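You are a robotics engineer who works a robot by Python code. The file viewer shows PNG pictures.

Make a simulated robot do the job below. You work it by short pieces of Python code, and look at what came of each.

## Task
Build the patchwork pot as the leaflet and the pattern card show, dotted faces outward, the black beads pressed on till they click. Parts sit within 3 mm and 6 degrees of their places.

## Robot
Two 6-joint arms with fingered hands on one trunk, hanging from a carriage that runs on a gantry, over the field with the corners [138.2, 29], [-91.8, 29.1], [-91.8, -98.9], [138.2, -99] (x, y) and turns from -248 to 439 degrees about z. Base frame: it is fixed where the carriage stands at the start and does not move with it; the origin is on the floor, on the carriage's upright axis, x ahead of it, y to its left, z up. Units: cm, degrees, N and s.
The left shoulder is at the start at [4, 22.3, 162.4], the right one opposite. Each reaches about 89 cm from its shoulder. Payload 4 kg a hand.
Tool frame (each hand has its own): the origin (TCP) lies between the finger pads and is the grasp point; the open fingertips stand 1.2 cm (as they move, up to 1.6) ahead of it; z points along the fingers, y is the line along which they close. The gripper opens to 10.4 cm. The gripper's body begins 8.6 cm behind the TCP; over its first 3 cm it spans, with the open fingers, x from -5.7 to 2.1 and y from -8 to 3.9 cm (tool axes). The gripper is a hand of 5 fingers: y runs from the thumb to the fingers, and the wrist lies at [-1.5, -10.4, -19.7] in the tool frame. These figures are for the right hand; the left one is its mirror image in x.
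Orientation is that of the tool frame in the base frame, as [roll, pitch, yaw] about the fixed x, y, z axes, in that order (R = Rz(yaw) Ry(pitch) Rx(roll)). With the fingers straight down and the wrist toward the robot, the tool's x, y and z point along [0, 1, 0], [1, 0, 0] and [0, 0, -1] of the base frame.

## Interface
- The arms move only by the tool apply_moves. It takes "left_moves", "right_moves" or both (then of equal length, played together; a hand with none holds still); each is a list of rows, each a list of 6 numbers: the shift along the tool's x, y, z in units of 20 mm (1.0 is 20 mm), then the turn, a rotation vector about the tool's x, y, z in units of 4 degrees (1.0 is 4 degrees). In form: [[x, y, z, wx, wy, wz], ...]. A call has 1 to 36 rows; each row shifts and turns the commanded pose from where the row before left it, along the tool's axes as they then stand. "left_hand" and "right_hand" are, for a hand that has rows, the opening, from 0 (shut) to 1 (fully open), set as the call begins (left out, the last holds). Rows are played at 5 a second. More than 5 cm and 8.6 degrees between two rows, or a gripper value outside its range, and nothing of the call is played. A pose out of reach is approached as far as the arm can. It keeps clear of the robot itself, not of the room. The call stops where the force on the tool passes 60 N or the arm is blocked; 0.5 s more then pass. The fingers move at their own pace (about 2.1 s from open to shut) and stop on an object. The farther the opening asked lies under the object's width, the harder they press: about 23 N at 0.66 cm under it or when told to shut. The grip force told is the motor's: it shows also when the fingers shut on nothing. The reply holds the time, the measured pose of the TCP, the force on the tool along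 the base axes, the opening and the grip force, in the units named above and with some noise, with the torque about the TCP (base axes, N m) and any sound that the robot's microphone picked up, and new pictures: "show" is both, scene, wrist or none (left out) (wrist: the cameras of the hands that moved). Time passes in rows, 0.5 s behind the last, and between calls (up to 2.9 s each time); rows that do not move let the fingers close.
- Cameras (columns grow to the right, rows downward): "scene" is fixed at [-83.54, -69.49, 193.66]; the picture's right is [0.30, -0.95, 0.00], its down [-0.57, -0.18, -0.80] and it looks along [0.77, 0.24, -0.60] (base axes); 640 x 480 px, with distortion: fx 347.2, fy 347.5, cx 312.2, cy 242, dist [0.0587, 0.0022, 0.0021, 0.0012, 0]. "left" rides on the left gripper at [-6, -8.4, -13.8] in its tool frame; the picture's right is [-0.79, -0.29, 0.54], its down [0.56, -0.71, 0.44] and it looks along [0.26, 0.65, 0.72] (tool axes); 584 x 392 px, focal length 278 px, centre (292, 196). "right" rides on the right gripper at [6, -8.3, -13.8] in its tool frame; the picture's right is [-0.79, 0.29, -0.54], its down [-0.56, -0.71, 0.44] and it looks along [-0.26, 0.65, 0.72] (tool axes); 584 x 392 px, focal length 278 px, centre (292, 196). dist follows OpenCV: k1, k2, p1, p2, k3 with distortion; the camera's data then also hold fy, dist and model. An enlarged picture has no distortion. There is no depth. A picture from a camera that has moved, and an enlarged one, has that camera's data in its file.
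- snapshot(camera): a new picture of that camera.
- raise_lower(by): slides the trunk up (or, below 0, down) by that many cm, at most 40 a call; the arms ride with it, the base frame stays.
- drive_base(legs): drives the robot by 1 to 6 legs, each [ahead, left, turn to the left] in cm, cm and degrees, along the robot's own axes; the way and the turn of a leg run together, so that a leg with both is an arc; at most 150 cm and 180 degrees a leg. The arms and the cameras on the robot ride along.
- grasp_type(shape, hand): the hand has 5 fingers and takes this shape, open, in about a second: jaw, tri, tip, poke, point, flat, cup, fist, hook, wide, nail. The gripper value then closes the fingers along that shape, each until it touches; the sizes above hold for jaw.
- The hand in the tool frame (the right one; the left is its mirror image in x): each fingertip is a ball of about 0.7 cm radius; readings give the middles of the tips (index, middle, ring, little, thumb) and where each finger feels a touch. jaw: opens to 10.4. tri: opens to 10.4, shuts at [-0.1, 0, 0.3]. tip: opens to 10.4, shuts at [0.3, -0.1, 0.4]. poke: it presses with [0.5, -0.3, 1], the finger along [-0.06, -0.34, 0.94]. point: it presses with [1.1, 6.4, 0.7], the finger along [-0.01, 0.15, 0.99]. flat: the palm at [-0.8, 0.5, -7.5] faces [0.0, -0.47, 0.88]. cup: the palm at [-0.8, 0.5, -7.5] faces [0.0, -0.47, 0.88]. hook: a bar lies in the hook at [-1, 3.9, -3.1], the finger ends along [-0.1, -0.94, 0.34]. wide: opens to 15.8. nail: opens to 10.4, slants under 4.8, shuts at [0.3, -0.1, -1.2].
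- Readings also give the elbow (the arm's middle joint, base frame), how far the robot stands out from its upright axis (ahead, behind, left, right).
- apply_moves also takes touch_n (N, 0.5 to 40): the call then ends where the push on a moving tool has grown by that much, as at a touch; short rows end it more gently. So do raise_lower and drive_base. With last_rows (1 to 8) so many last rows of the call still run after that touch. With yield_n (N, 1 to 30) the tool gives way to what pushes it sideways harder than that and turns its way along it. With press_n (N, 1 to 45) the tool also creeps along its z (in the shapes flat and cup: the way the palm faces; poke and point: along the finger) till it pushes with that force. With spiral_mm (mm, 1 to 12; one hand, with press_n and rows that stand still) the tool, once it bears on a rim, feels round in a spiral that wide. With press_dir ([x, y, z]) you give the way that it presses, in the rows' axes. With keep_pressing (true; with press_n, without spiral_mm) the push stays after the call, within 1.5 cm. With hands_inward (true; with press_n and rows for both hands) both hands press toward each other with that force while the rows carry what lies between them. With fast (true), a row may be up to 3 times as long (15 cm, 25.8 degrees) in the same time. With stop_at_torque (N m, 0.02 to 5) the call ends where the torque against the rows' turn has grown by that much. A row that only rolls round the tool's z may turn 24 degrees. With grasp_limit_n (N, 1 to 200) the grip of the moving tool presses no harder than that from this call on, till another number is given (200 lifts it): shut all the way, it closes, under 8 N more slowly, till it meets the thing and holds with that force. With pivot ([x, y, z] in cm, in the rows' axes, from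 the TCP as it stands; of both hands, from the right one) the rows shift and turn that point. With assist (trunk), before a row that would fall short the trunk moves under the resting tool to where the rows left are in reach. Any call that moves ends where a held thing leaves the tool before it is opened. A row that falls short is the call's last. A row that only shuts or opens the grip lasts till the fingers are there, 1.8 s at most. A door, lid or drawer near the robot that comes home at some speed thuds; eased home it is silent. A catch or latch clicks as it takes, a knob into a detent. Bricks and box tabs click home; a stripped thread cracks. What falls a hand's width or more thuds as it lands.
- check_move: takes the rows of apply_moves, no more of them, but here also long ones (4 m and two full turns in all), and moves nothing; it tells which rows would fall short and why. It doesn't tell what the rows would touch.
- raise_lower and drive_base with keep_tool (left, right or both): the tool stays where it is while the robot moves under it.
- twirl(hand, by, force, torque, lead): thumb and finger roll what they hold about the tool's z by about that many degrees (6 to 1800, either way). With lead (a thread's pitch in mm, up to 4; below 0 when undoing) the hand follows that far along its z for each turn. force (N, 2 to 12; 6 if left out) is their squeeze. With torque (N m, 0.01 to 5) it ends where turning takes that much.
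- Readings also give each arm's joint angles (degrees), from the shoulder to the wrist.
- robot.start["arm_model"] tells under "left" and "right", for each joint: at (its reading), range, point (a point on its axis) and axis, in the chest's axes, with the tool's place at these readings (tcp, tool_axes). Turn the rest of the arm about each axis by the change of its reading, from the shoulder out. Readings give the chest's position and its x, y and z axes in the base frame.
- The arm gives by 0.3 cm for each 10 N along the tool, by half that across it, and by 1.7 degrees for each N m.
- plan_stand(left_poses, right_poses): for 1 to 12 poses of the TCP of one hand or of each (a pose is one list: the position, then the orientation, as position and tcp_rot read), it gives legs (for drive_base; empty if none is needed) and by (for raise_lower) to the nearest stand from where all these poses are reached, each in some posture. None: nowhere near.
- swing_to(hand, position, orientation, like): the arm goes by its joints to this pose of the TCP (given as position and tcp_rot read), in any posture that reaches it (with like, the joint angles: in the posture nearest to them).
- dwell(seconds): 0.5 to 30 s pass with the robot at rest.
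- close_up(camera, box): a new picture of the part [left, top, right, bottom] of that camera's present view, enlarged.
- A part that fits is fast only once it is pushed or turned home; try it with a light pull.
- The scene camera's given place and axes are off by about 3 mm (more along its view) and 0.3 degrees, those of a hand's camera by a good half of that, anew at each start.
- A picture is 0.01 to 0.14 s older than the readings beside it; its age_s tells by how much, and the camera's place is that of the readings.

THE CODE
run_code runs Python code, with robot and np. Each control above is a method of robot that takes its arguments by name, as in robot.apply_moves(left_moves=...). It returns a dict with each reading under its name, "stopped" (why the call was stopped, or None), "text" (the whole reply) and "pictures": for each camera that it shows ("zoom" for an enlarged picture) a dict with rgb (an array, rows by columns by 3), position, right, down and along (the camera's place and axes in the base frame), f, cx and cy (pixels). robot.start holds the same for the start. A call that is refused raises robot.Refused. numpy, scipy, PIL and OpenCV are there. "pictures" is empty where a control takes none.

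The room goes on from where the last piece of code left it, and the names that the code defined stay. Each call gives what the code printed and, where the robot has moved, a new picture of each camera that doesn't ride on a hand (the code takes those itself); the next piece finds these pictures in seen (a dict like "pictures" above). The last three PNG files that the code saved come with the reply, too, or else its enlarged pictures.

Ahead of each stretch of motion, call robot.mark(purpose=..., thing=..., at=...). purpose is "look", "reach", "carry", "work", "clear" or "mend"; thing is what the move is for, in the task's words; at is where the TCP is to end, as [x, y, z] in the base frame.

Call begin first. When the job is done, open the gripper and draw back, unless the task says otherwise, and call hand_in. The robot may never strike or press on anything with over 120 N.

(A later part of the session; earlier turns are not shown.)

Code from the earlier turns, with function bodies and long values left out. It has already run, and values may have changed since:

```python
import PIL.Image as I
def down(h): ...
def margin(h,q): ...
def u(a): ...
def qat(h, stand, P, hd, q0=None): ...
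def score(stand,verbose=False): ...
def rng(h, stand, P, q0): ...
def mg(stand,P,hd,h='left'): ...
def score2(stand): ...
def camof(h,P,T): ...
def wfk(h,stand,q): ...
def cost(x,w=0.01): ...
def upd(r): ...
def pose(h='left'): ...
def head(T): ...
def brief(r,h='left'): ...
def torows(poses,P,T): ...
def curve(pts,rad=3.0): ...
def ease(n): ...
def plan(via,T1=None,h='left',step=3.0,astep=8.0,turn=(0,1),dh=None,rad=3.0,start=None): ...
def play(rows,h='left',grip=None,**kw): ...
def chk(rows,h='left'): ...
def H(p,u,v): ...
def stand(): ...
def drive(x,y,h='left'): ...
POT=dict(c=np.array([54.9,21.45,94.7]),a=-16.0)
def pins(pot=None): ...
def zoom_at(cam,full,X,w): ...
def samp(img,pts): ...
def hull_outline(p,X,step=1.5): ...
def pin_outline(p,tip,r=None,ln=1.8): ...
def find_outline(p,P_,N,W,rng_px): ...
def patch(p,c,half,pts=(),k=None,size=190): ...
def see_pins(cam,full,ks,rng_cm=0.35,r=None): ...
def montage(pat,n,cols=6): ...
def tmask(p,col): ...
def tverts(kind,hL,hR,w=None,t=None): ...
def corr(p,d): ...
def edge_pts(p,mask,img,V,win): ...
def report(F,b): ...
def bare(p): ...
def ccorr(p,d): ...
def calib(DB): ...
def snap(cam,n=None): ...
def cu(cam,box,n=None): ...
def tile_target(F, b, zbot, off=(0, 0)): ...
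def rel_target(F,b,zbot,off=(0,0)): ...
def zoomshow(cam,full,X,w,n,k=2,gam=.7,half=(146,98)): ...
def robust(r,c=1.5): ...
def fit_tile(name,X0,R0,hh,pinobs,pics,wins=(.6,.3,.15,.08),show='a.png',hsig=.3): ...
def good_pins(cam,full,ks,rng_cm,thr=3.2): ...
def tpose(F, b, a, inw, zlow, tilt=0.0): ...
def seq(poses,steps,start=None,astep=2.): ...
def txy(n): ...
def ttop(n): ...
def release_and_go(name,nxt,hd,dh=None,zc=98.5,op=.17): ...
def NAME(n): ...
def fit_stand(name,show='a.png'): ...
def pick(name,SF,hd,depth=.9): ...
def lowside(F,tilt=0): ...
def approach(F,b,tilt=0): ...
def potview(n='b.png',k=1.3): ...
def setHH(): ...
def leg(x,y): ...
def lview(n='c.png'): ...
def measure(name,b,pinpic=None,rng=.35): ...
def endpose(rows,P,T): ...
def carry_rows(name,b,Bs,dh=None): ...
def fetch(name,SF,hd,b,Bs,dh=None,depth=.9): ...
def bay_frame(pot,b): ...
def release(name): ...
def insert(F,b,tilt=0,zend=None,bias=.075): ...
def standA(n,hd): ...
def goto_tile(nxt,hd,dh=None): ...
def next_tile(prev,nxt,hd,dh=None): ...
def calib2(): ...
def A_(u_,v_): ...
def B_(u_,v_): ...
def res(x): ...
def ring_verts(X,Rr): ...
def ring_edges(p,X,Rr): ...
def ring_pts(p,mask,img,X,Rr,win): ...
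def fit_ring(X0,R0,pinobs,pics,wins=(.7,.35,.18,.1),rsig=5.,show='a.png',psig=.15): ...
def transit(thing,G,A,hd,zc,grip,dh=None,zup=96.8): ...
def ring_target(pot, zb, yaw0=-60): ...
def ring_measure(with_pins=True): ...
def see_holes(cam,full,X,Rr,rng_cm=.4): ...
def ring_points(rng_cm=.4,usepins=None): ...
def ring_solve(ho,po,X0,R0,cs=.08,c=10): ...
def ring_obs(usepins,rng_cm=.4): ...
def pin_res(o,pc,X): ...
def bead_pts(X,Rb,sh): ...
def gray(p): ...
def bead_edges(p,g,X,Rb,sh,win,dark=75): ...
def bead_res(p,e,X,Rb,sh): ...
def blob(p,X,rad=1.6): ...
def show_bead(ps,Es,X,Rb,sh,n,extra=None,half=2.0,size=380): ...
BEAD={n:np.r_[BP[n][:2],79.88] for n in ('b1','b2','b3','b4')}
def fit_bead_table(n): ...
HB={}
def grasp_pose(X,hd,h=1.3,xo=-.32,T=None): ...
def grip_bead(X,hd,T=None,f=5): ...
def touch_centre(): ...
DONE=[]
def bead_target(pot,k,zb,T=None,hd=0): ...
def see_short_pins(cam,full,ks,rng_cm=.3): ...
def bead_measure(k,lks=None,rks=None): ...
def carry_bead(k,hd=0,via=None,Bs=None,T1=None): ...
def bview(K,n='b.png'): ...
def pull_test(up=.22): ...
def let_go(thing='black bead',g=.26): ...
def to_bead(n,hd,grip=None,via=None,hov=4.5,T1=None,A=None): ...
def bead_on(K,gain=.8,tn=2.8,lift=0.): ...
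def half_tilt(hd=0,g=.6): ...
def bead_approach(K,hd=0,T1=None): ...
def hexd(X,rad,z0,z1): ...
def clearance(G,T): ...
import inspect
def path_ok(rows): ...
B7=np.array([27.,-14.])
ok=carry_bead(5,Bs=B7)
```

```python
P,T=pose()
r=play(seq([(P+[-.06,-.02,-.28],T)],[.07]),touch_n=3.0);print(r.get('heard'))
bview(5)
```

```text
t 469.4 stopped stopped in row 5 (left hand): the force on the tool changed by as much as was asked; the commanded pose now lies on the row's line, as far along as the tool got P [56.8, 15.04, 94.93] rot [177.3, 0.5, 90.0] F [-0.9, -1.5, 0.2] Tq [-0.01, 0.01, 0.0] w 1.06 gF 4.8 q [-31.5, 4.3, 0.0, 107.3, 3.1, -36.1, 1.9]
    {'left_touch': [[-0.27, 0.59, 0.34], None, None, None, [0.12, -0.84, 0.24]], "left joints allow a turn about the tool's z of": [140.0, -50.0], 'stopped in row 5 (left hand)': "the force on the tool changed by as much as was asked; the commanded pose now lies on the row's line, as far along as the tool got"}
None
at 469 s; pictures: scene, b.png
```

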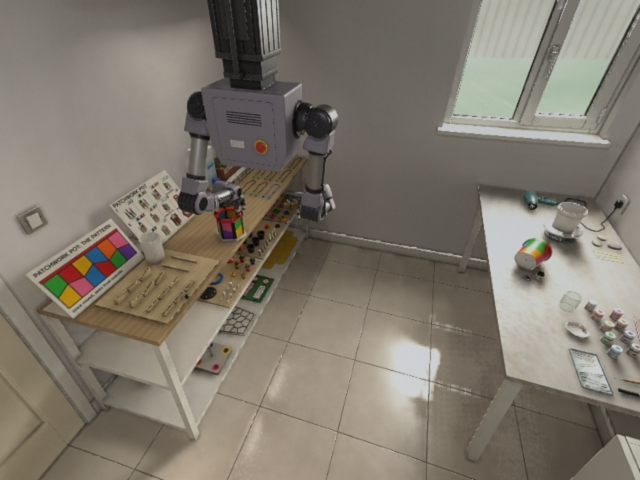

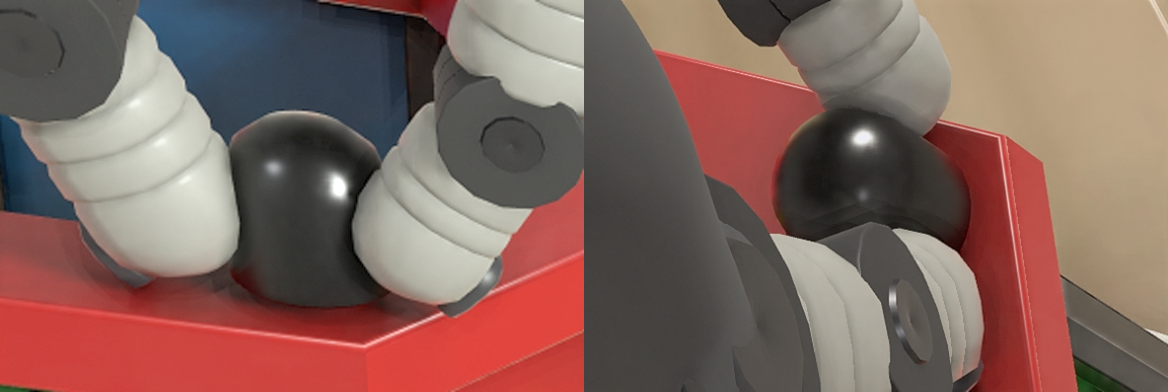

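```python
fr=snap('right');X=pins()[5]+[0,0,-.5]
z=zoom_at('right',fr,X,48);I.fromarray(z['rgb']).resize((1168,784),I.BICUBIC).save('b.png')
bead_measure(5,lks=[],rks=[4])
```

```text
bead bottom - pin tip [ 0.07  0.23 -0.87] axis [0.3 0.6] in tool [0.23 0.07 1.21] pot {'c': array([55.01, 21.57, 94.59]), 'a': np.float64(-14.23556701926576)} [63, 56]
pin res [('r4', [-0.0, -0.3])] {'left': [-0.03, 0.06, -0.02, 0.02, 0.01, 0.02], 'right': [-0.02, -0.08, 0.06, 0.03, 0.01, 0.01]}
at 469 s; pictures: b.png, a.png
```

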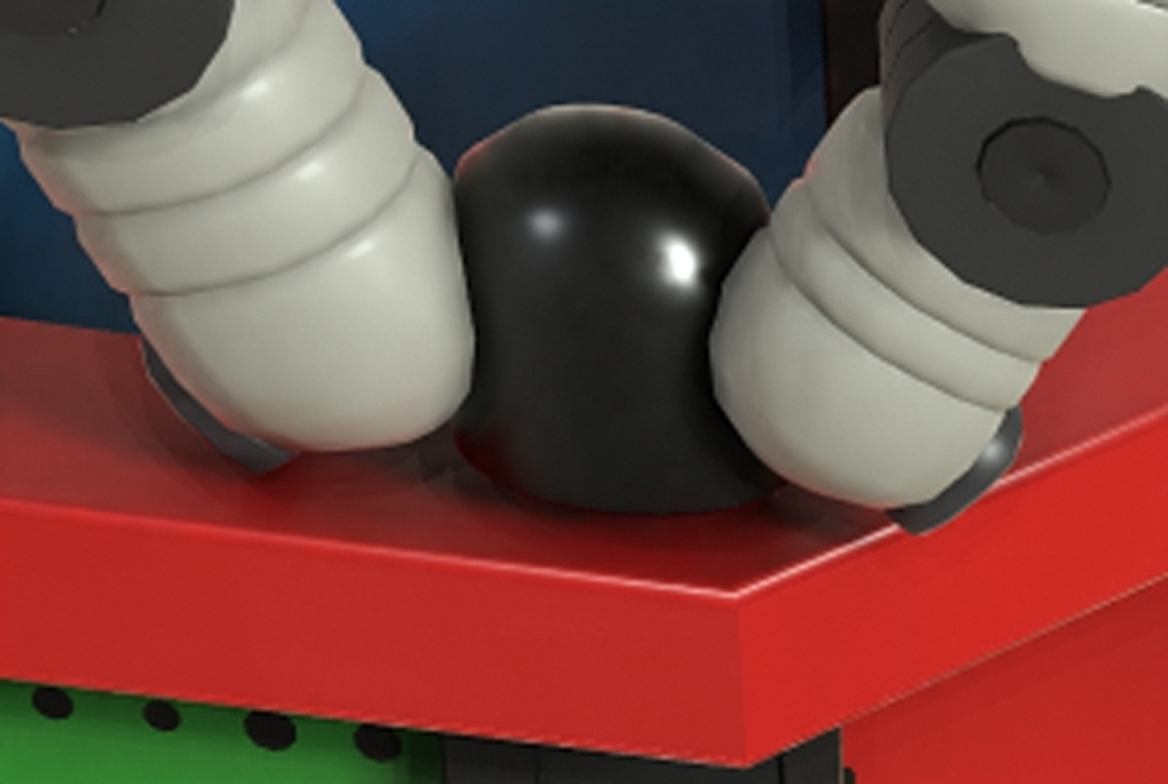

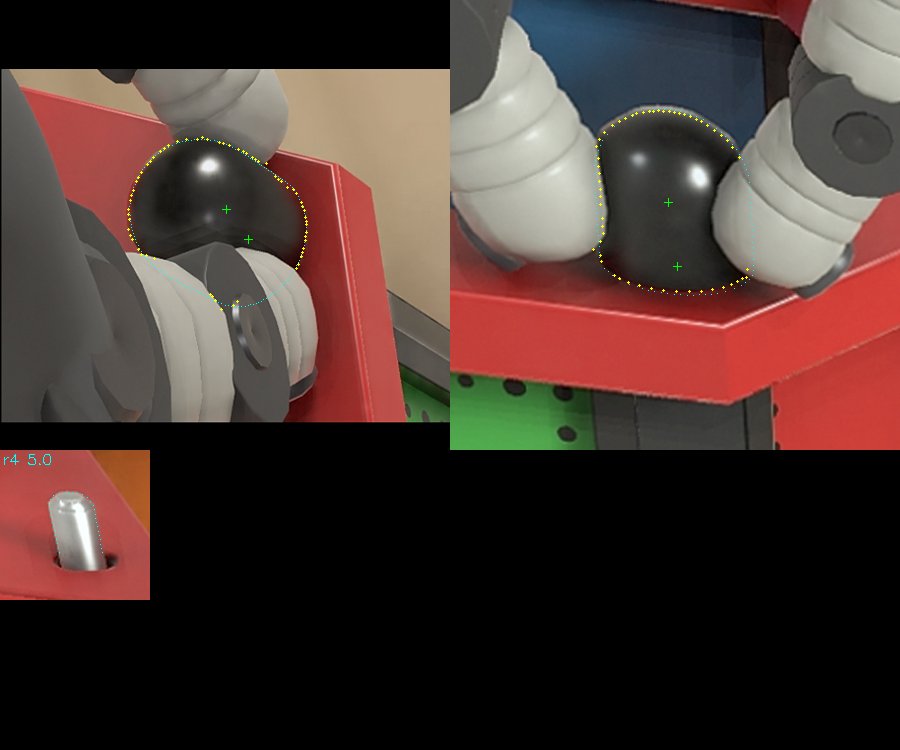

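```python
P,T=pose()
r=play([[0]*6]+seq([(P+[0,.08,-.32],T)],[.07]),touch_n=5.5,grip=0.0,grasp_limit_n=8);print(r.get('heard'))
bview(5)
```

```text
t 470.9 stopped stopped in row 5 (left hand): the force on the tool changed by as much as was asked; the commanded pose now lies on the row's line, as far along as the tool got P [56.84, 15.06, 94.87] rot [177.4, 0.6, 90.0] F [-0.8, -2.1, 0.5] Tq [0.01, 0.04, 0.01] w 0.85 gF 7.3 q [-31.6, 4.4, 0.0, 107.4, 3.1, -36.1, 1.9]
    {'left_touch': [[-0.39, 0.63, 0.31], None, None, None, [-0.01, -0.83, 0.31]], "left joints allow a turn about the tool's z of": [140.0, -60.0], 'stopped in row 5 (left hand)': "the force on the tool changed by as much as was asked; the commanded pose now lies on the row's line, as far along as the tool got"}
None
at 471 s; pictures: scene, b.png
```

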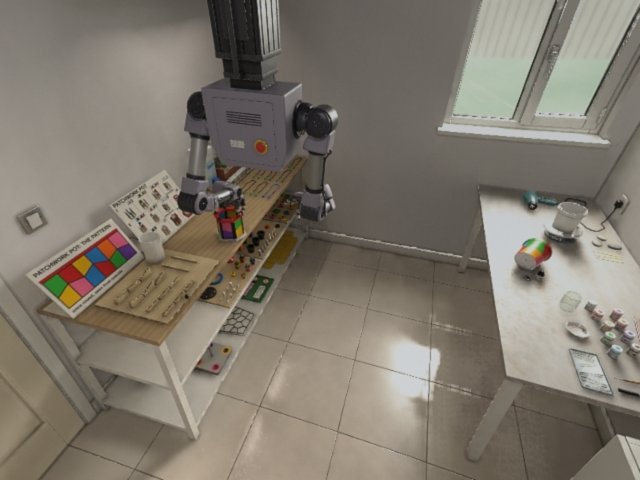

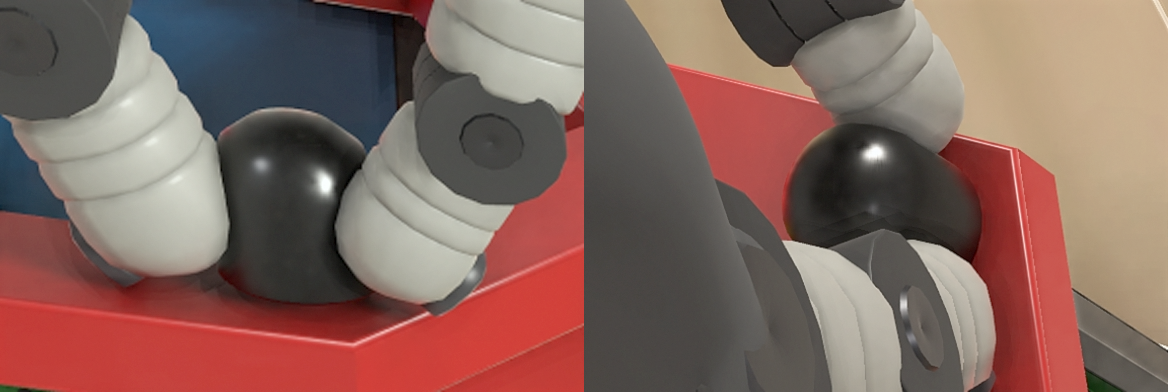

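```python
P,T=pose()
robot.mark(purpose='mend',thing='black bead',at=[float(P[0]),float(P[1]+.3),float(P[2]+.3)])
r=play([[0]*6]*2,grip=.2);print(r.get('heard'),r.get('left_touch'))
bead_measure(5,lks=[],rks=[4])
bview(5)
```

```text
t 472.5 stopped None P [56.85, 15.05, 94.88] rot [177.3, 0.5, 89.9] F [0.5, 0.1, 2.2] Tq [0.0, 0.04, -0.02] w 2.2 gF 0.0 q [-31.7, 4.5, 0.0, 107.4, 3.2, -36.0, 2.0]
    {'left_mean force': [-0.27, -0.85, 0.57], 'left_touch': [None, None, None, None, [-0.36, -2.38, 1.19]], 'right_mean force': [-0.05, -0.03, -0.03], "left joints allow a turn about the tool's z of": [140.0, -60.0]}
None [None, None, None, None, [-0.36, -2.38, 1.19]]
bead bottom - pin tip [ 0.02  0.27 -0.89] axis [ 0.3 -0.1] in tool [ 0.21 -0.05  1.17] pot {'c': array([54.99, 21.52, 94.59]), 'a': np.float64(-14.19273844912567)} [82, 74]
pin res [('r4', [0.0, -0.4])] {'left': [0.05, 0.15, 0.01, 0.05, -0.04, 0.03], 'right': [-0.02, -0.12, 0.05, 0.01, 0.04, 0.01]}
at 473 s; pictures: scene, a.png, b.png
```

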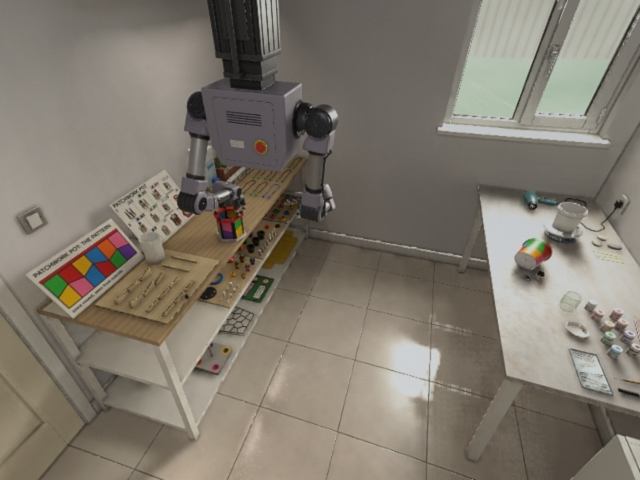

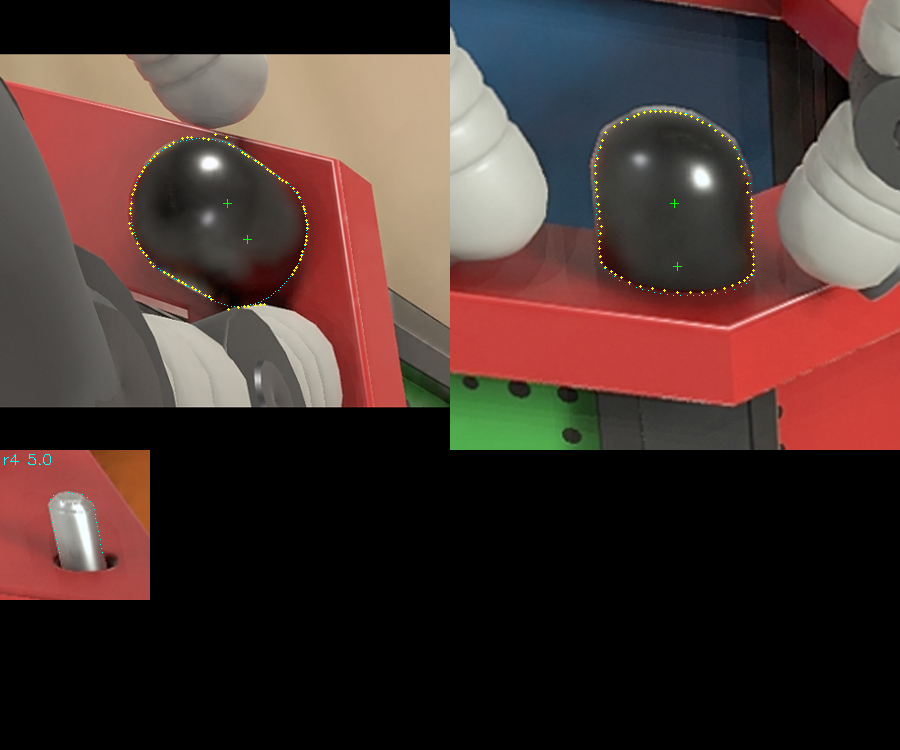

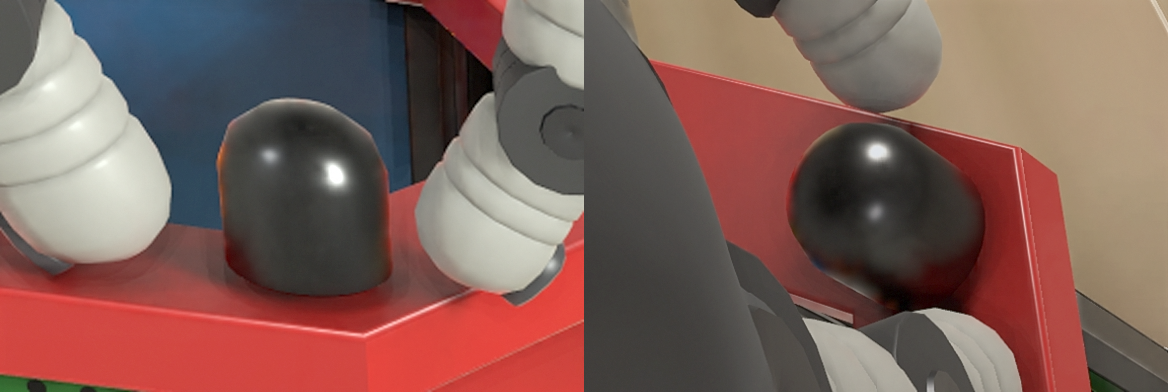

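```python
P,T=pose();X=P+T@HB['X'];T1=down(0)
G=X-T1@np.array([-.13,-.05,1.45]);print(G-P)
r=play(seq([(G,T1)],[.15]),touch_n=3)
r=play([[0]*6]*2,grip=0.0,grasp_limit_n=6);print(r['left_fingertips'])
P,T=pose();HB.update(X=T.T@(X-P),R=T.T@np.eye(3));print(HB['X'])
bview(5)
```

```text
[0.06 0.33 0.27]
t 473.6 stopped None P [56.88, 15.43, 95.22] rot [179.8, 0.0, 90.0] F [0.7, -0.5, -0.4] Tq [-0.01, 0.0, 0.02] w 2.01 gF 0.1 q [-30.7, 4.9, 0.0, 108.1, 2.9, -40.2, 2.3]
    {"left joints allow a turn about the tool's z of": [130.0, -60.0]}
t 475.1 stopped None P [56.9, 15.44, 95.22] rot [179.7, 0.0, 90.0] F [-0.2, -0.1, -0.3] Tq [0.02, -0.02, 0.0] w 1.26 gF 5.9 q [-30.6, 4.9, 0.0, 108.1, 2.9, -40.1, 2.3]
    {'left_mean force': [0.11, 0.07, 0.11], 'left_touch': [[-0.64, 0.69, 0.33], None, None, None, [-0.11, -0.77, 0.33]], 'right_mean force': [0.23, 0.16, 0.02], "left joints allow a turn about the tool's z of": [130.0, -60.0]}
[[-0.59, 1.12, 0.41], [0.99, -0.32, -5.51], [2.61, -0.61, -6.16], [4.21, -0.94, -6.82], [0.06, -1.37, 0.3]]
[-0.19 -0.05  1.52]
at 475 s; pictures: scene, b.png
```

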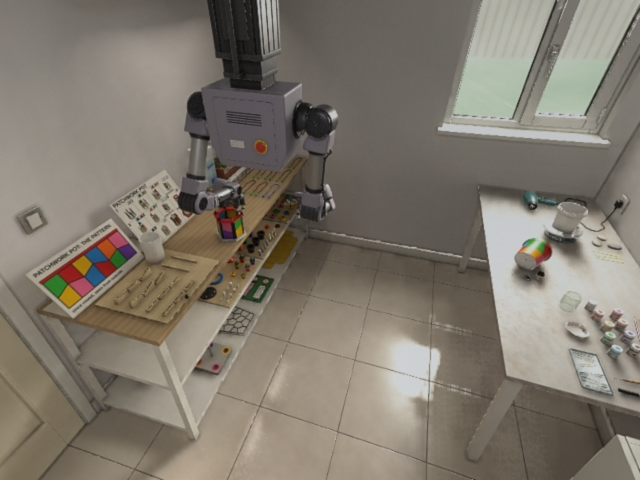

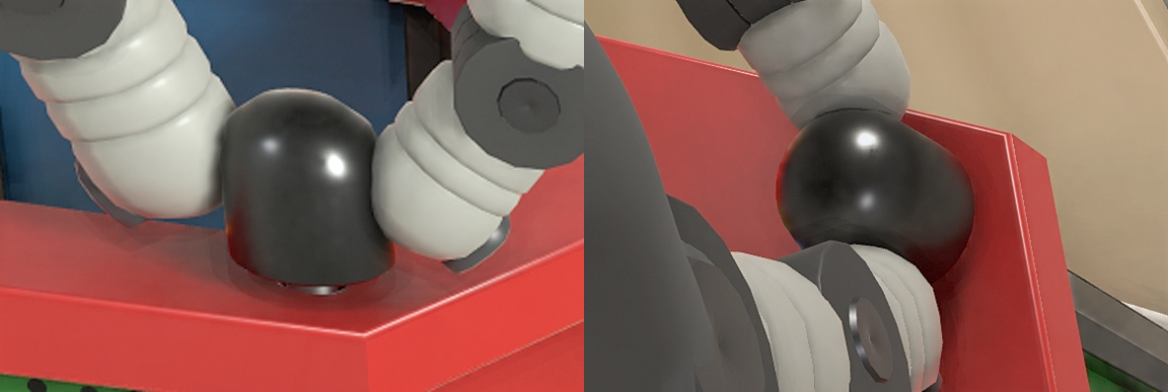

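```python
P,T=pose()
robot.mark(purpose='work',thing='black bead',at=[float(P[0]),float(P[1]),float(P[2]-.35)])
r=play(seq([(P+[0,0,-.5],T)],[.085]),touch_n=4.);print(r.get('heard'))
bview(5)
```

```text
t 477.1 stopped stopped in row 6 (left hand): the force on the tool changed by as much as was asked; the commanded pose now lies on the row's line, as far along as the tool got P [56.86, 15.44, 94.82] rot [179.8, 0.0, 90.1] F [0.9, 0.0, -0.5] Tq [0.01, 0.0, 0.0] w 1.18 gF 5.6 q [-30.4, 4.8, 0.0, 107.3, 2.9, -39.6, 2.2]
    {'left_touch': [[-0.68, 0.73, 0.31], None, None, None, [-0.22, -0.94, 0.41]], "left joints allow a turn about the tool's z of": [140.0, -60.0], 'heard': 'snap', 'stopped in row 6 (left hand)': "the force on the tool changed by as much as was asked; the commanded pose now lies on the row's line, as far along as the tool got"}
snap
at 477 s; pictures: scene, b.png
```

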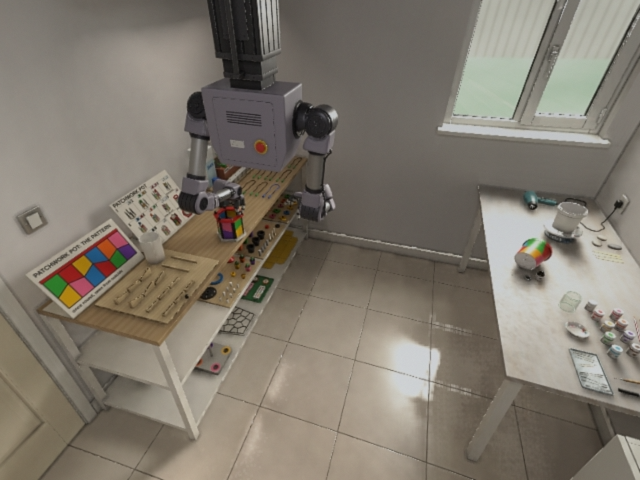

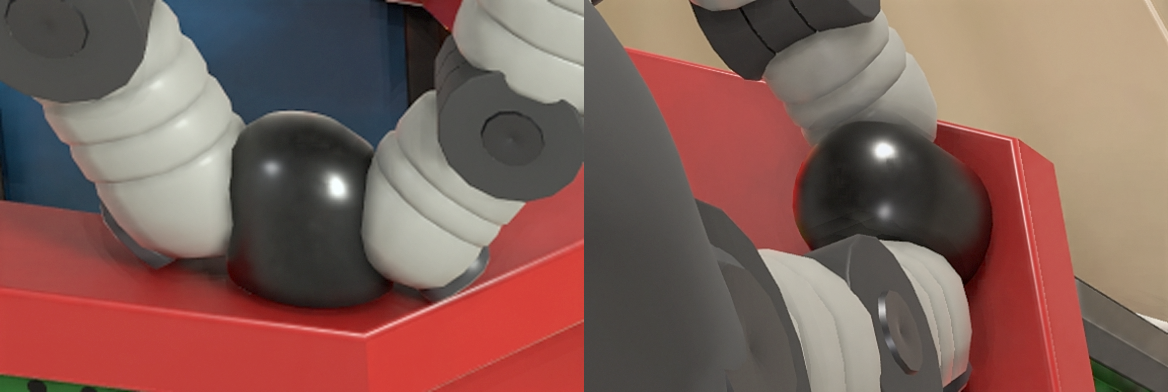

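```python
r=pull_test(.18)
bview(5)
```

```text
t 479.3 stopped None P [56.87, 15.48, 95.02] rot [179.7, 0.0, 90.1] F [-1.0, -0.2, 1.1] Tq [0.05, 0.02, -0.02] w 1.1 gF 6.0 q [-30.5, 4.6, 0.0, 107.7, 2.7, -40.0, 2.2]
    {'left_mean force': [-1.02, 0.25, 0.21], 'left_touch': [[-0.56, 0.61, 0.3], None, None, None, [0.0, -0.78, 0.16]], 'right_mean force': [-0.01, -0.02, 0.18], "left joints allow a turn about the tool's z of": [130.0, -60.0]}
mean force [-1.02, 0.25, 0.21] heard None rise [0.01 0.04 0.2 ]
at 479 s; pictures: scene, b.png
```

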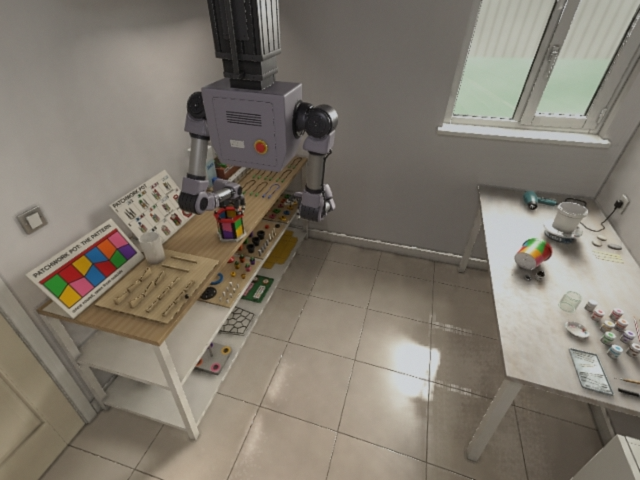

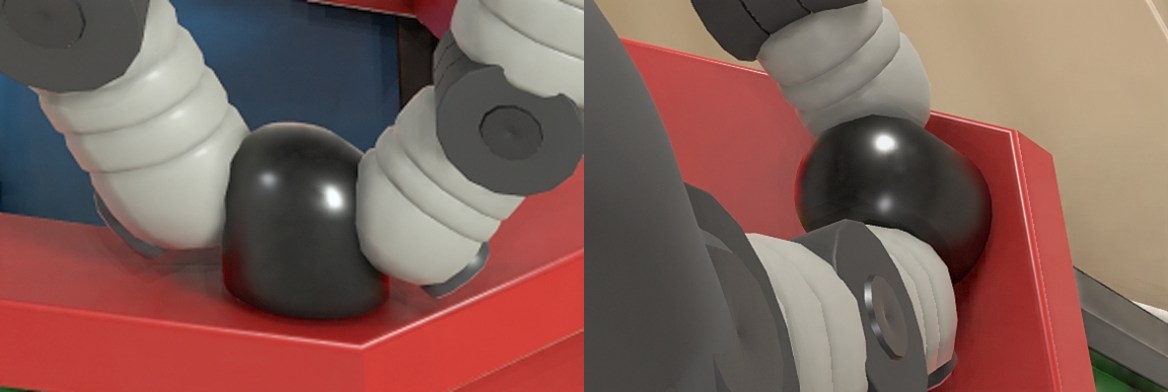

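```python
r=pull_test(.16)
bview(5)
```

```text
t 481.2 stopped None P [56.98, 15.51, 95.19] rot [179.7, 0.0, 90.0] F [-1.4, -1.0, 1.2] Tq [0.01, 0.02, 0.04] w 1.02 gF 6.1 q [-30.5, 4.7, 0.0, 108.0, 2.8, -40.2, 2.2]
    {'left_mean force': [-1.2, 0.01, 0.26], 'left_touch': [[-0.56, 0.59, 0.38], None, None, None, [-0.01, -0.85, 0.42]], 'right_mean force': [-0.05, -0.2, 0.0], "left joints allow a turn about the tool's z of": [130.0, -60.0]}
mean force [-1.2, 0.01, 0.26] heard None rise [0.11 0.03 0.17]
at 481 s; pictures: scene, b.png
```

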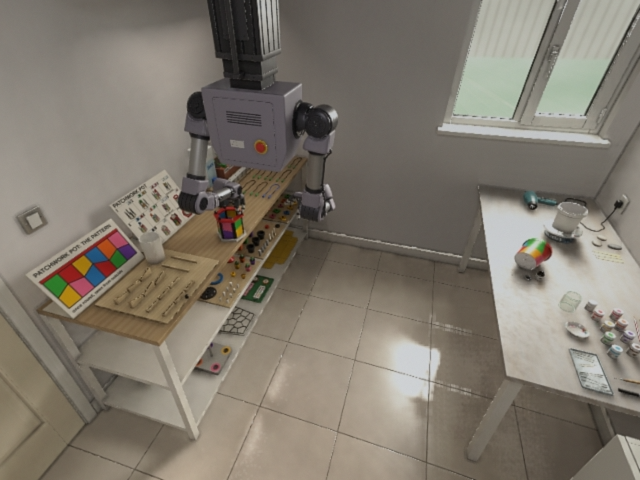

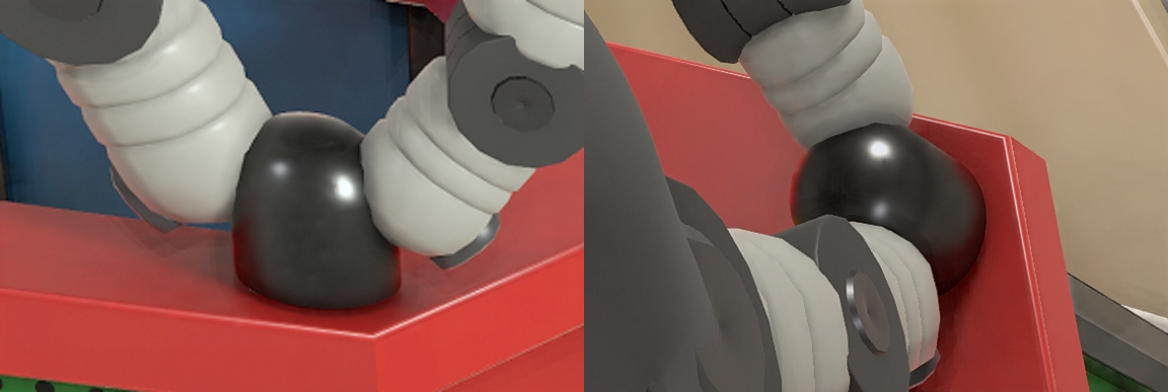

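```python
DONE.append(5)
BEAD['b5']=np.array([4.74,16.53,80.92])
let_go()
XB=to_bead('b5',0,A=np.array([-23.5,-13.8]))
```

```text
t 482.9 stopped None P [56.96, 15.49, 95.14] rot [179.7, 0.0, 90.0] F [-1.4, -0.1, -0.1] Tq [0.03, 0.01, -0.02] w 2.59 gF 0.0 q [-30.5, 4.7, 0.0, 107.9, 2.8, -40.1, 2.2]
    {'left_mean force': [-0.29, 0.03, 0.68], 'right_mean force': [-0.09, -0.18, -0.04], "left joints allow a turn about the tool's z of": [130.0, -60.0]}
None None
2 every row is in reach

t 483.8 stopped None P [55.78, 16.69, 98.45] rot [-179.7, 0.2, 90.0] F [0.1, 0.8, 0.0] Tq [-0.01, 0.02, 0.0] w 2.59 gF 0.0 q [-33.9, 8.6, 0.0, 115.6, 4.3, -44.7, 5.2]
    {"left joints allow a turn about the tool's z of": [130.0, -60.0]}
t 486.9 stopped None P [4.58, 16.61, 98.46] rot [-179.7, 0.2, 90.4] F [0.2, -0.7, 1.2] Tq [0.0, 0.0, -0.01] w 2.59 gF 0.0 q [-34.0, 8.7, 0.0, 115.6, 4.3, -44.7, 5.3]
stand [-23.59 -14.24   0.42 155.39]
t 488.7 stopped None P [4.67, 16.91, 86.74] rot [179.8, 0.1, 89.8] F [1.0, 0.2, -0.3] Tq [0.01, -0.04, 0.02] w 2.59 gF 0.0 q [-25.4, 5.9, 0.0, 88.6, 7.2, -26.0, -1.6]
    {"left joints allow a turn about the tool's z of": [170.0, -170.0]}
b5 [ 4.75 16.66 80.93  0.09 -0.   -0.03] [84, 64]
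at 489 s; pictures: scene, a.png
```

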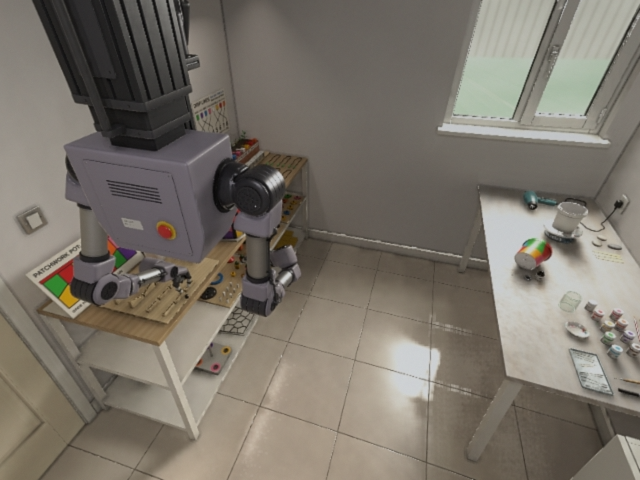

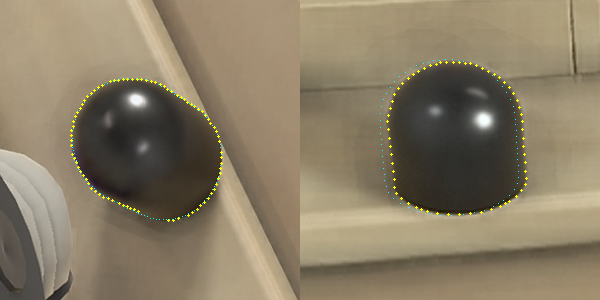

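```python
XB=np.array([4.78,16.70,80.95])
ok=grip_bead(XB,0,f=5.5);print(ok)
full=snap('left');P,T=pose();z=zoom_at('left',full,P+T@HB['X']+[0,0,.9],96)
fr=snap('right');z2=zoom_at('right',fr,P+T@HB['X']+[0,0,.9],96)
I.fromarray(np.hstack([z['rgb'],z2['rgb']])).save('a.png')
```

```text
t 491.5 stopped None P [4.85, 17.07, 82.22] rot [179.9, -0.3, 90.4] F [-1.0, -0.9, 0.3] Tq [-0.01, -0.01, 0.01] w 2.59 gF 0.1 q [-20.2, 4.8, 0.0, 75.5, 7.6, -18.3, -3.4]
    {"left joints allow a turn about the tool's z of": [160.0, 0.0]}
t 493.2 stopped None P [4.85, 17.07, 82.23] rot [179.9, -0.3, 90.4] F [0.5, -0.2, 0.5] Tq [0.01, -0.01, 0.02] w 0.96 gF 5.4 q [-20.2, 4.8, 0.0, 75.5, 7.6, -18.3, -3.3]
    {'left_mean force': [0.1, 0.06, 0.11], 'left_touch': [[-0.52, 0.46, 0.43], None, None, None, [-0.14, -0.99, 0.31]], 'right_mean force': [0.01, 0.04, -0.04], "left joints allow a turn about the tool's z of": [160.0, 0.0]}
[[-0.53, 0.86, 0.36], [0.99, -0.43, -5.34], [2.61, -0.77, -6.27], [4.15, -0.92, -6.75], [0.1, -1.42, 0.24]]
bead in tool [-0.38 -0.07  1.28]
True
at 493 s; pictures: scene, a.png
```

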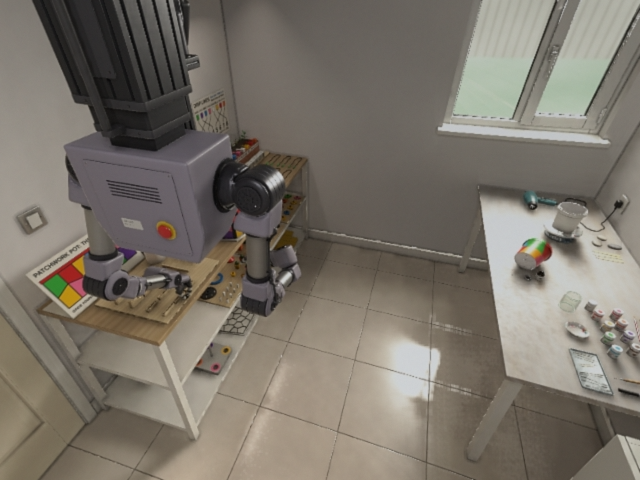

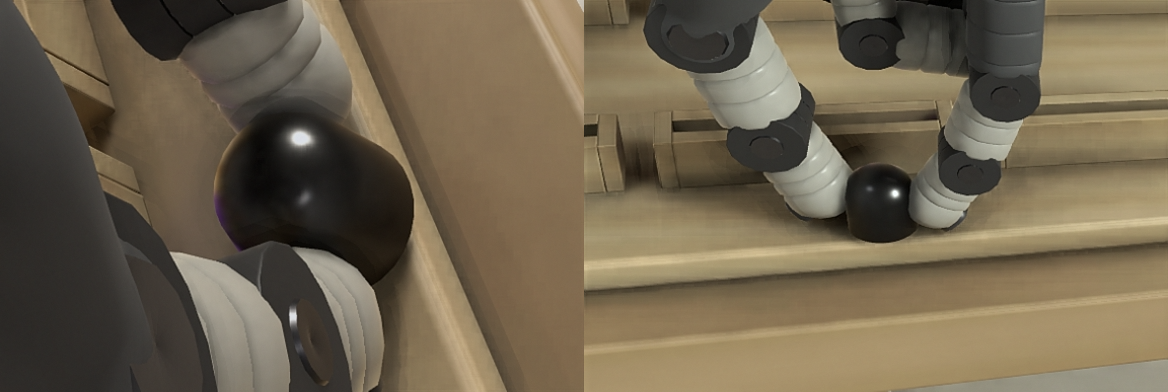

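```python
touch_centre();HB['X'][2]=1.22;HB['X'][0]+=.1
POT['c'][1]=21.66
B8=np.array([22.,-14.])
ok=carry_bead(4,Bs=B8);print(ok)
if ok: bead_measure(4)
```

```text
11 every row is in reach

t 495.8 stopped None P [4.78, 16.79, 98.31] rot [-179.6, -0.2, 89.9] F [0.1, -1.0, -0.6] Tq [0.01, -0.04, -0.03] w 0.97 gF 5.4 q [-33.2, 8.9, 0.0, 114.9, 4.4, -44.9, 4.7]
    {'left_touch': [[-0.49, 0.55, 0.4], None, None, None, [-0.07, -1.07, 0.27]], "left joints allow a turn about the tool's z of": [130.0, -60.0]}
t 498.8 stopped None P [50.14, 16.6, 98.18] rot [-179.6, -0.2, 89.5] F [-0.9, 0.5, 0.6] Tq [0.01, 0.0, 0.0] w 0.97 gF 5.3 q [-33.1, 8.9, 0.0, 114.8, 4.5, -44.9, 4.6]
    {'left_touch': [[-0.66, 0.51, 0.47], None, None, None, [-0.15, -0.97, 0.31]]}
stand [ 21.47 -13.99  -0.06 155.4 ]
True
bead bottom - pin tip [-0.22 -0.4   2.62] axis [-0.5 -1.1] in tool [-0.24 -0.07  0.97] pot {'c': array([55.01, 21.64, 94.58]), 'a': np.float64(-14.127428982353097)} [60, 78]
pin res [('l4', [0.1, -0.5]), ('r4', [-0.6, 2.4])] {'left': [-0.05, 0.11, -0.01, 0.05, -0.06, 0.02], 'right': [0.01, -0.09, 0.13, 0.09, 0.07, -0.0]}
at 499 s; pictures: scene, a.png
```

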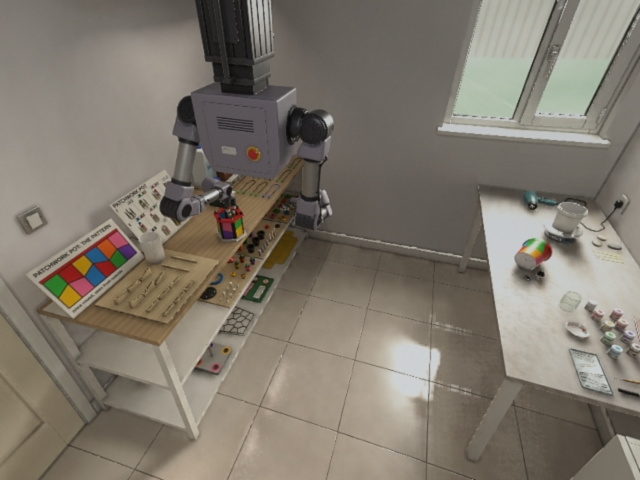

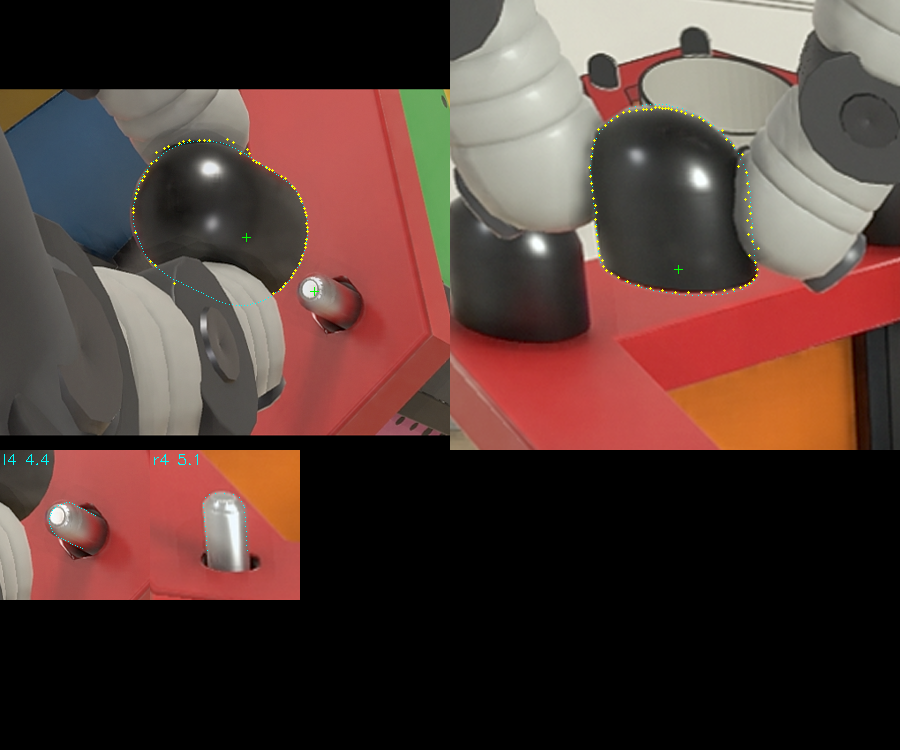

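```python
P,T=pose();P1,T1=bead_target(POT,4,2.0,T=half_tilt(50,.5))
rows=plan([P1],T1,step=2.)
c=robot.check_move(left_moves=rows+torows([(P1-[0,0,3.2],T1)],P1,T1))['text'][:300];print(len(rows),c)
if 'every row is in reach' in c:
    robot.mark(purpose='carry',thing='black bead',at=[float(P1[0]),float(P1[1]),94.8])
    r=play(rows+[[0]*6])
    bead_measure(4)
```

```text
8 every row is in reach
left fingertips at the last pose, as now bent (base frame): [[51.2, 17.4, 94.0], [49.2, 17.6, 100.2], [47.8, 18.6, 100.9], [46.5, 19.5, 101.4], [49.2, 16.0, 94.1]]
t 500.7 stopped None P [50.34, 17.16, 97.48] rot [-179.4, 0.6, 139.7] F [0.1, 0.1, 0.7] Tq [0.0, 0.01, 0.0] w 0.97 gF 5.7 q [-27.6, -6.3, 0.0, 105.2, -37.7, -55.5, 61.7]
    {'left_touch': [[-0.58, 0.56, 0.45], None, None, None, [-0.06, -0.99, 0.24]], "left joints allow a turn about the tool's z of": [180.0, -90.0]}
bead bottom - pin tip [ 0.24 -0.06  1.71] axis [0.4 4.9] in tool [-0.42 -0.23  1.18] pot {'c': array([55.  , 21.64, 94.6 ]), 'a': np.float64(-14.143309209029379)} [52, 59]
pin res [('l4', [0.4, -0.0]), ('r4', [-0.7, -0.1])] {'left': [-0.0, 0.08, 0.02, 0.03, -0.07, 0.0], 'right': [0.0, -0.07, 0.04, 0.03, 0.07, -0.01]}
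at 501 s; pictures: scene, a.png
```

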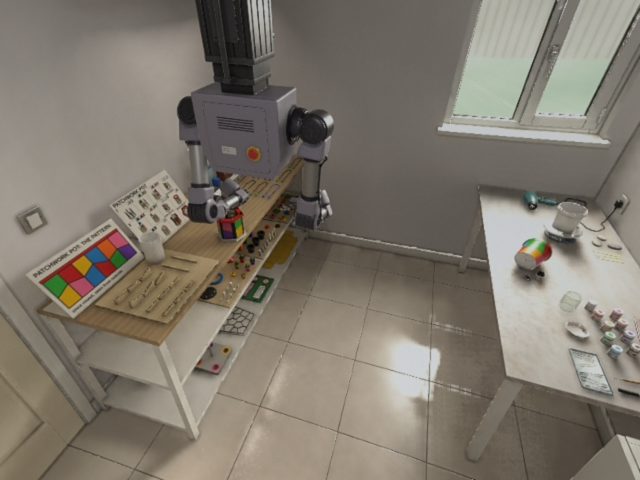

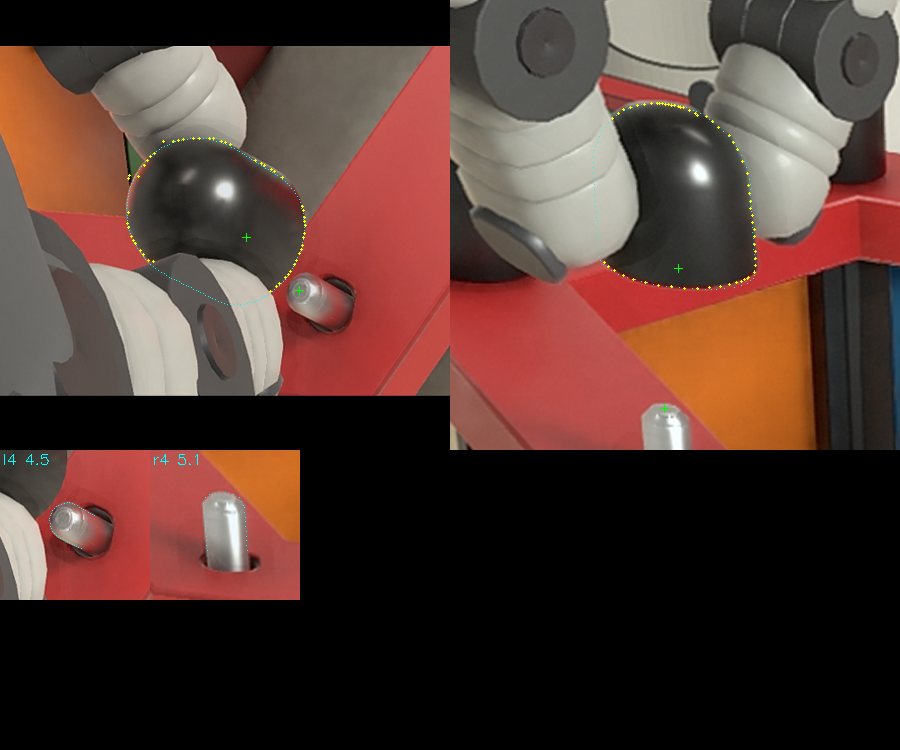

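```python
src=inspect.getsource(bead_measure).replace('def bead_measure(k,lks=None,rks=None)','def bead_measure2(k,lks=None,rks=None,tp=1.,pp_=.12)').replace('x[7:9]/4','x[7:9]/tp').replace('x[:2]/.12','x[:2]/pp_')
exec(src)
P,T=pose();HB['R']=T.T@np.eye(3);HB['X']=np.array([-.3,-.15,1.1])
bead_measure2(4)
```

```text
bead bottom - pin tip [ 0.25 -0.04  1.73] axis [-0.2  1. ] in tool [-0.41 -0.21  1.15] pot {'c': array([55.  , 21.63, 94.6 ]), 'a': np.float64(-14.141635111044529)} [51, 59]
pin res [('l4', [0.2, -0.0]), ('r4', [-0.4, -0.0])] {'left': [0.0, 0.1, -0.02, 0.03, -0.05, 0.0], 'right': [-0.0, -0.09, 0.05, 0.03, 0.05, 0.0]}
at 501 s; pictures: a.png
```

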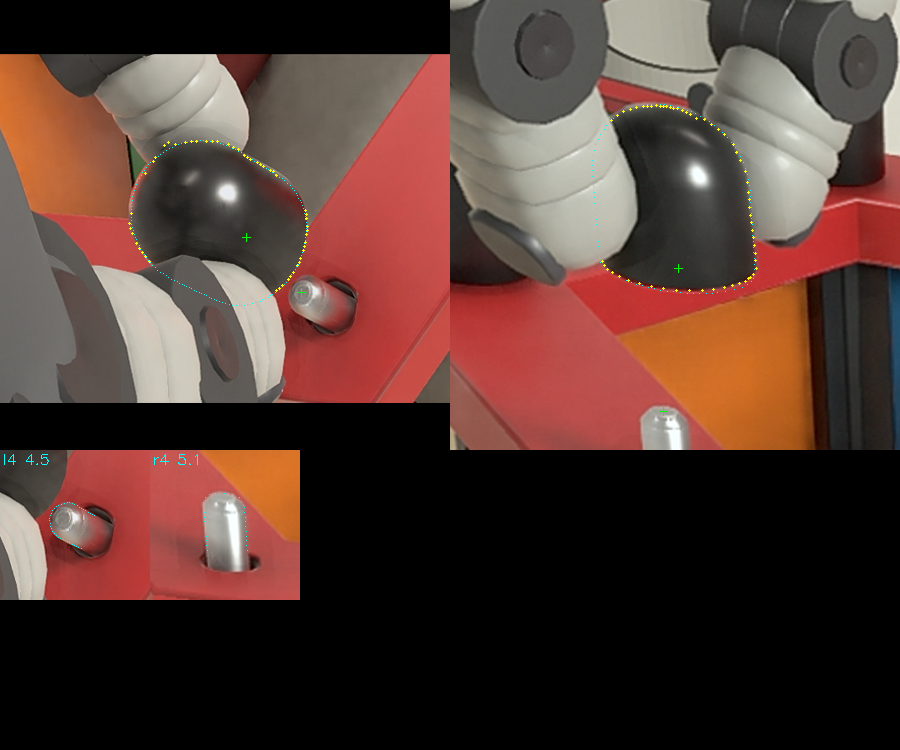

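```python
P,T=pose()
r=play(seq([(P+[-.16,.03,-.8],T),(P+[-.16,.03,-1.42],T)],[.4,.3])+[[0]*6]*2,touch_n=2.5)
bead_measure2(4,lks=[],rks=[4],pp_=.03)
```

```text
t 503.2 stopped None P [49.97, 17.14, 96.11] rot [-179.5, 0.5, 139.6] F [0.1, -0.5, -0.2] Tq [0.01, 0.0, 0.01] w 0.77 gF 5.6 q [-27.6, -6.0, 0.0, 102.5, -38.7, -53.4, 63.6]
    {'left_mean force': [-0.18, 0.31, -0.25], 'left_touch': [[-0.56, 0.54, 0.32], None, None, None, [-0.06, -0.85, 0.29]], 'right_mean force': [0.1, 0.17, 0.02], "left joints allow a turn about the tool's z of": [180.0, -100.0]}
bead bottom - pin tip [0.07 0.   0.3 ] axis [0.1 1.5] in tool [-0.52 -0.05  1.22] pot {'c': array([55.  , 21.63, 94.59]), 'a': np.float64(-14.104760781364444)} [48, 59]
pin res [('r4', [0.0, -0.2])] {'left': [-0.01, 0.08, 0.02, 0.04, -0.0, 0.0], 'right': [-0.01, -0.07, 0.04, 0.02, 0.0, 0.01]}
at 503 s; pictures: scene, a.png
```

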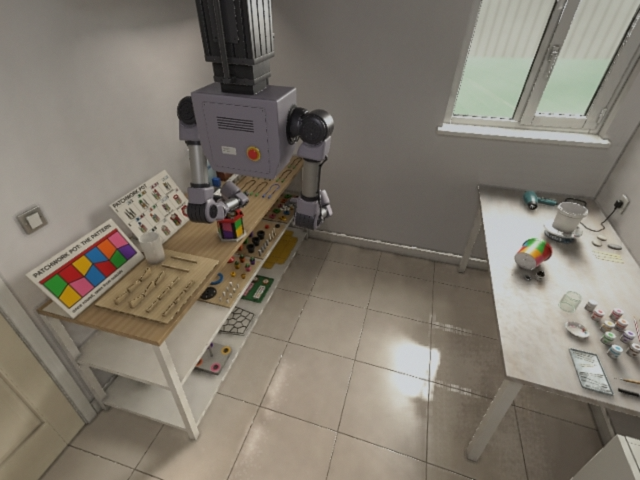

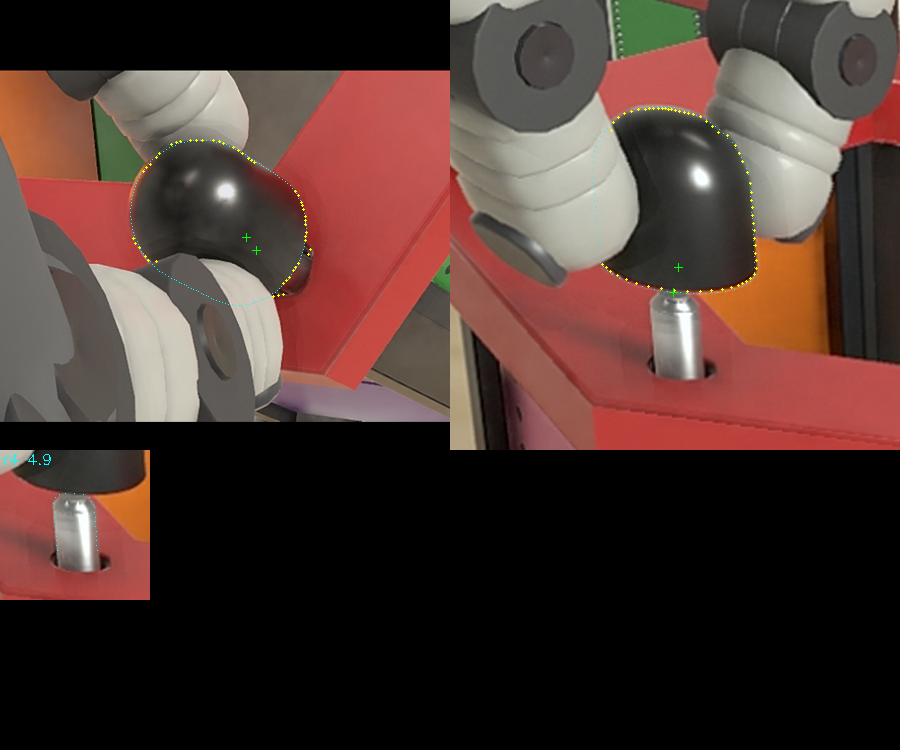

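```python
P,T=pose()
robot.mark(purpose='work',thing='black bead',at=[float(P[0]),float(P[1]),94.8])
r=play(seq([(P+[-.05,0,0],T),(P+[-.05,0,-1.5],T)],[.1,.13]),touch_n=3.5);print(r.get('heard'))
bview(4)
```

```text
t 506.5 stopped stopped in row 13 (left hand): the force on the tool changed by as much as was asked; the commanded pose now lies on the row's line, as far along as the tool got P [50.12, 17.11, 94.88] rot [-179.5, 0.5, 140.1] F [-1.1, -0.6, 0.6] Tq [0.01, -0.01, 0.0] w 0.76 gF 5.1 q [-27.0, -5.5, 0.0, 99.5, -39.7, -51.8, 66.2]
    {'left_touch': [[-0.6, 0.53, 0.43], None, None, None, [-0.1, -0.91, 0.39]], "left joints allow a turn about the tool's z of": [190.0, -100.0], 'heard': 'snap', 'stopped in row 13 (left hand)': "the force on the tool changed by as much as was asked; the commanded pose now lies on the row's line, as far along as the tool got"}
snap
at 507 s; pictures: scene, b.png
```

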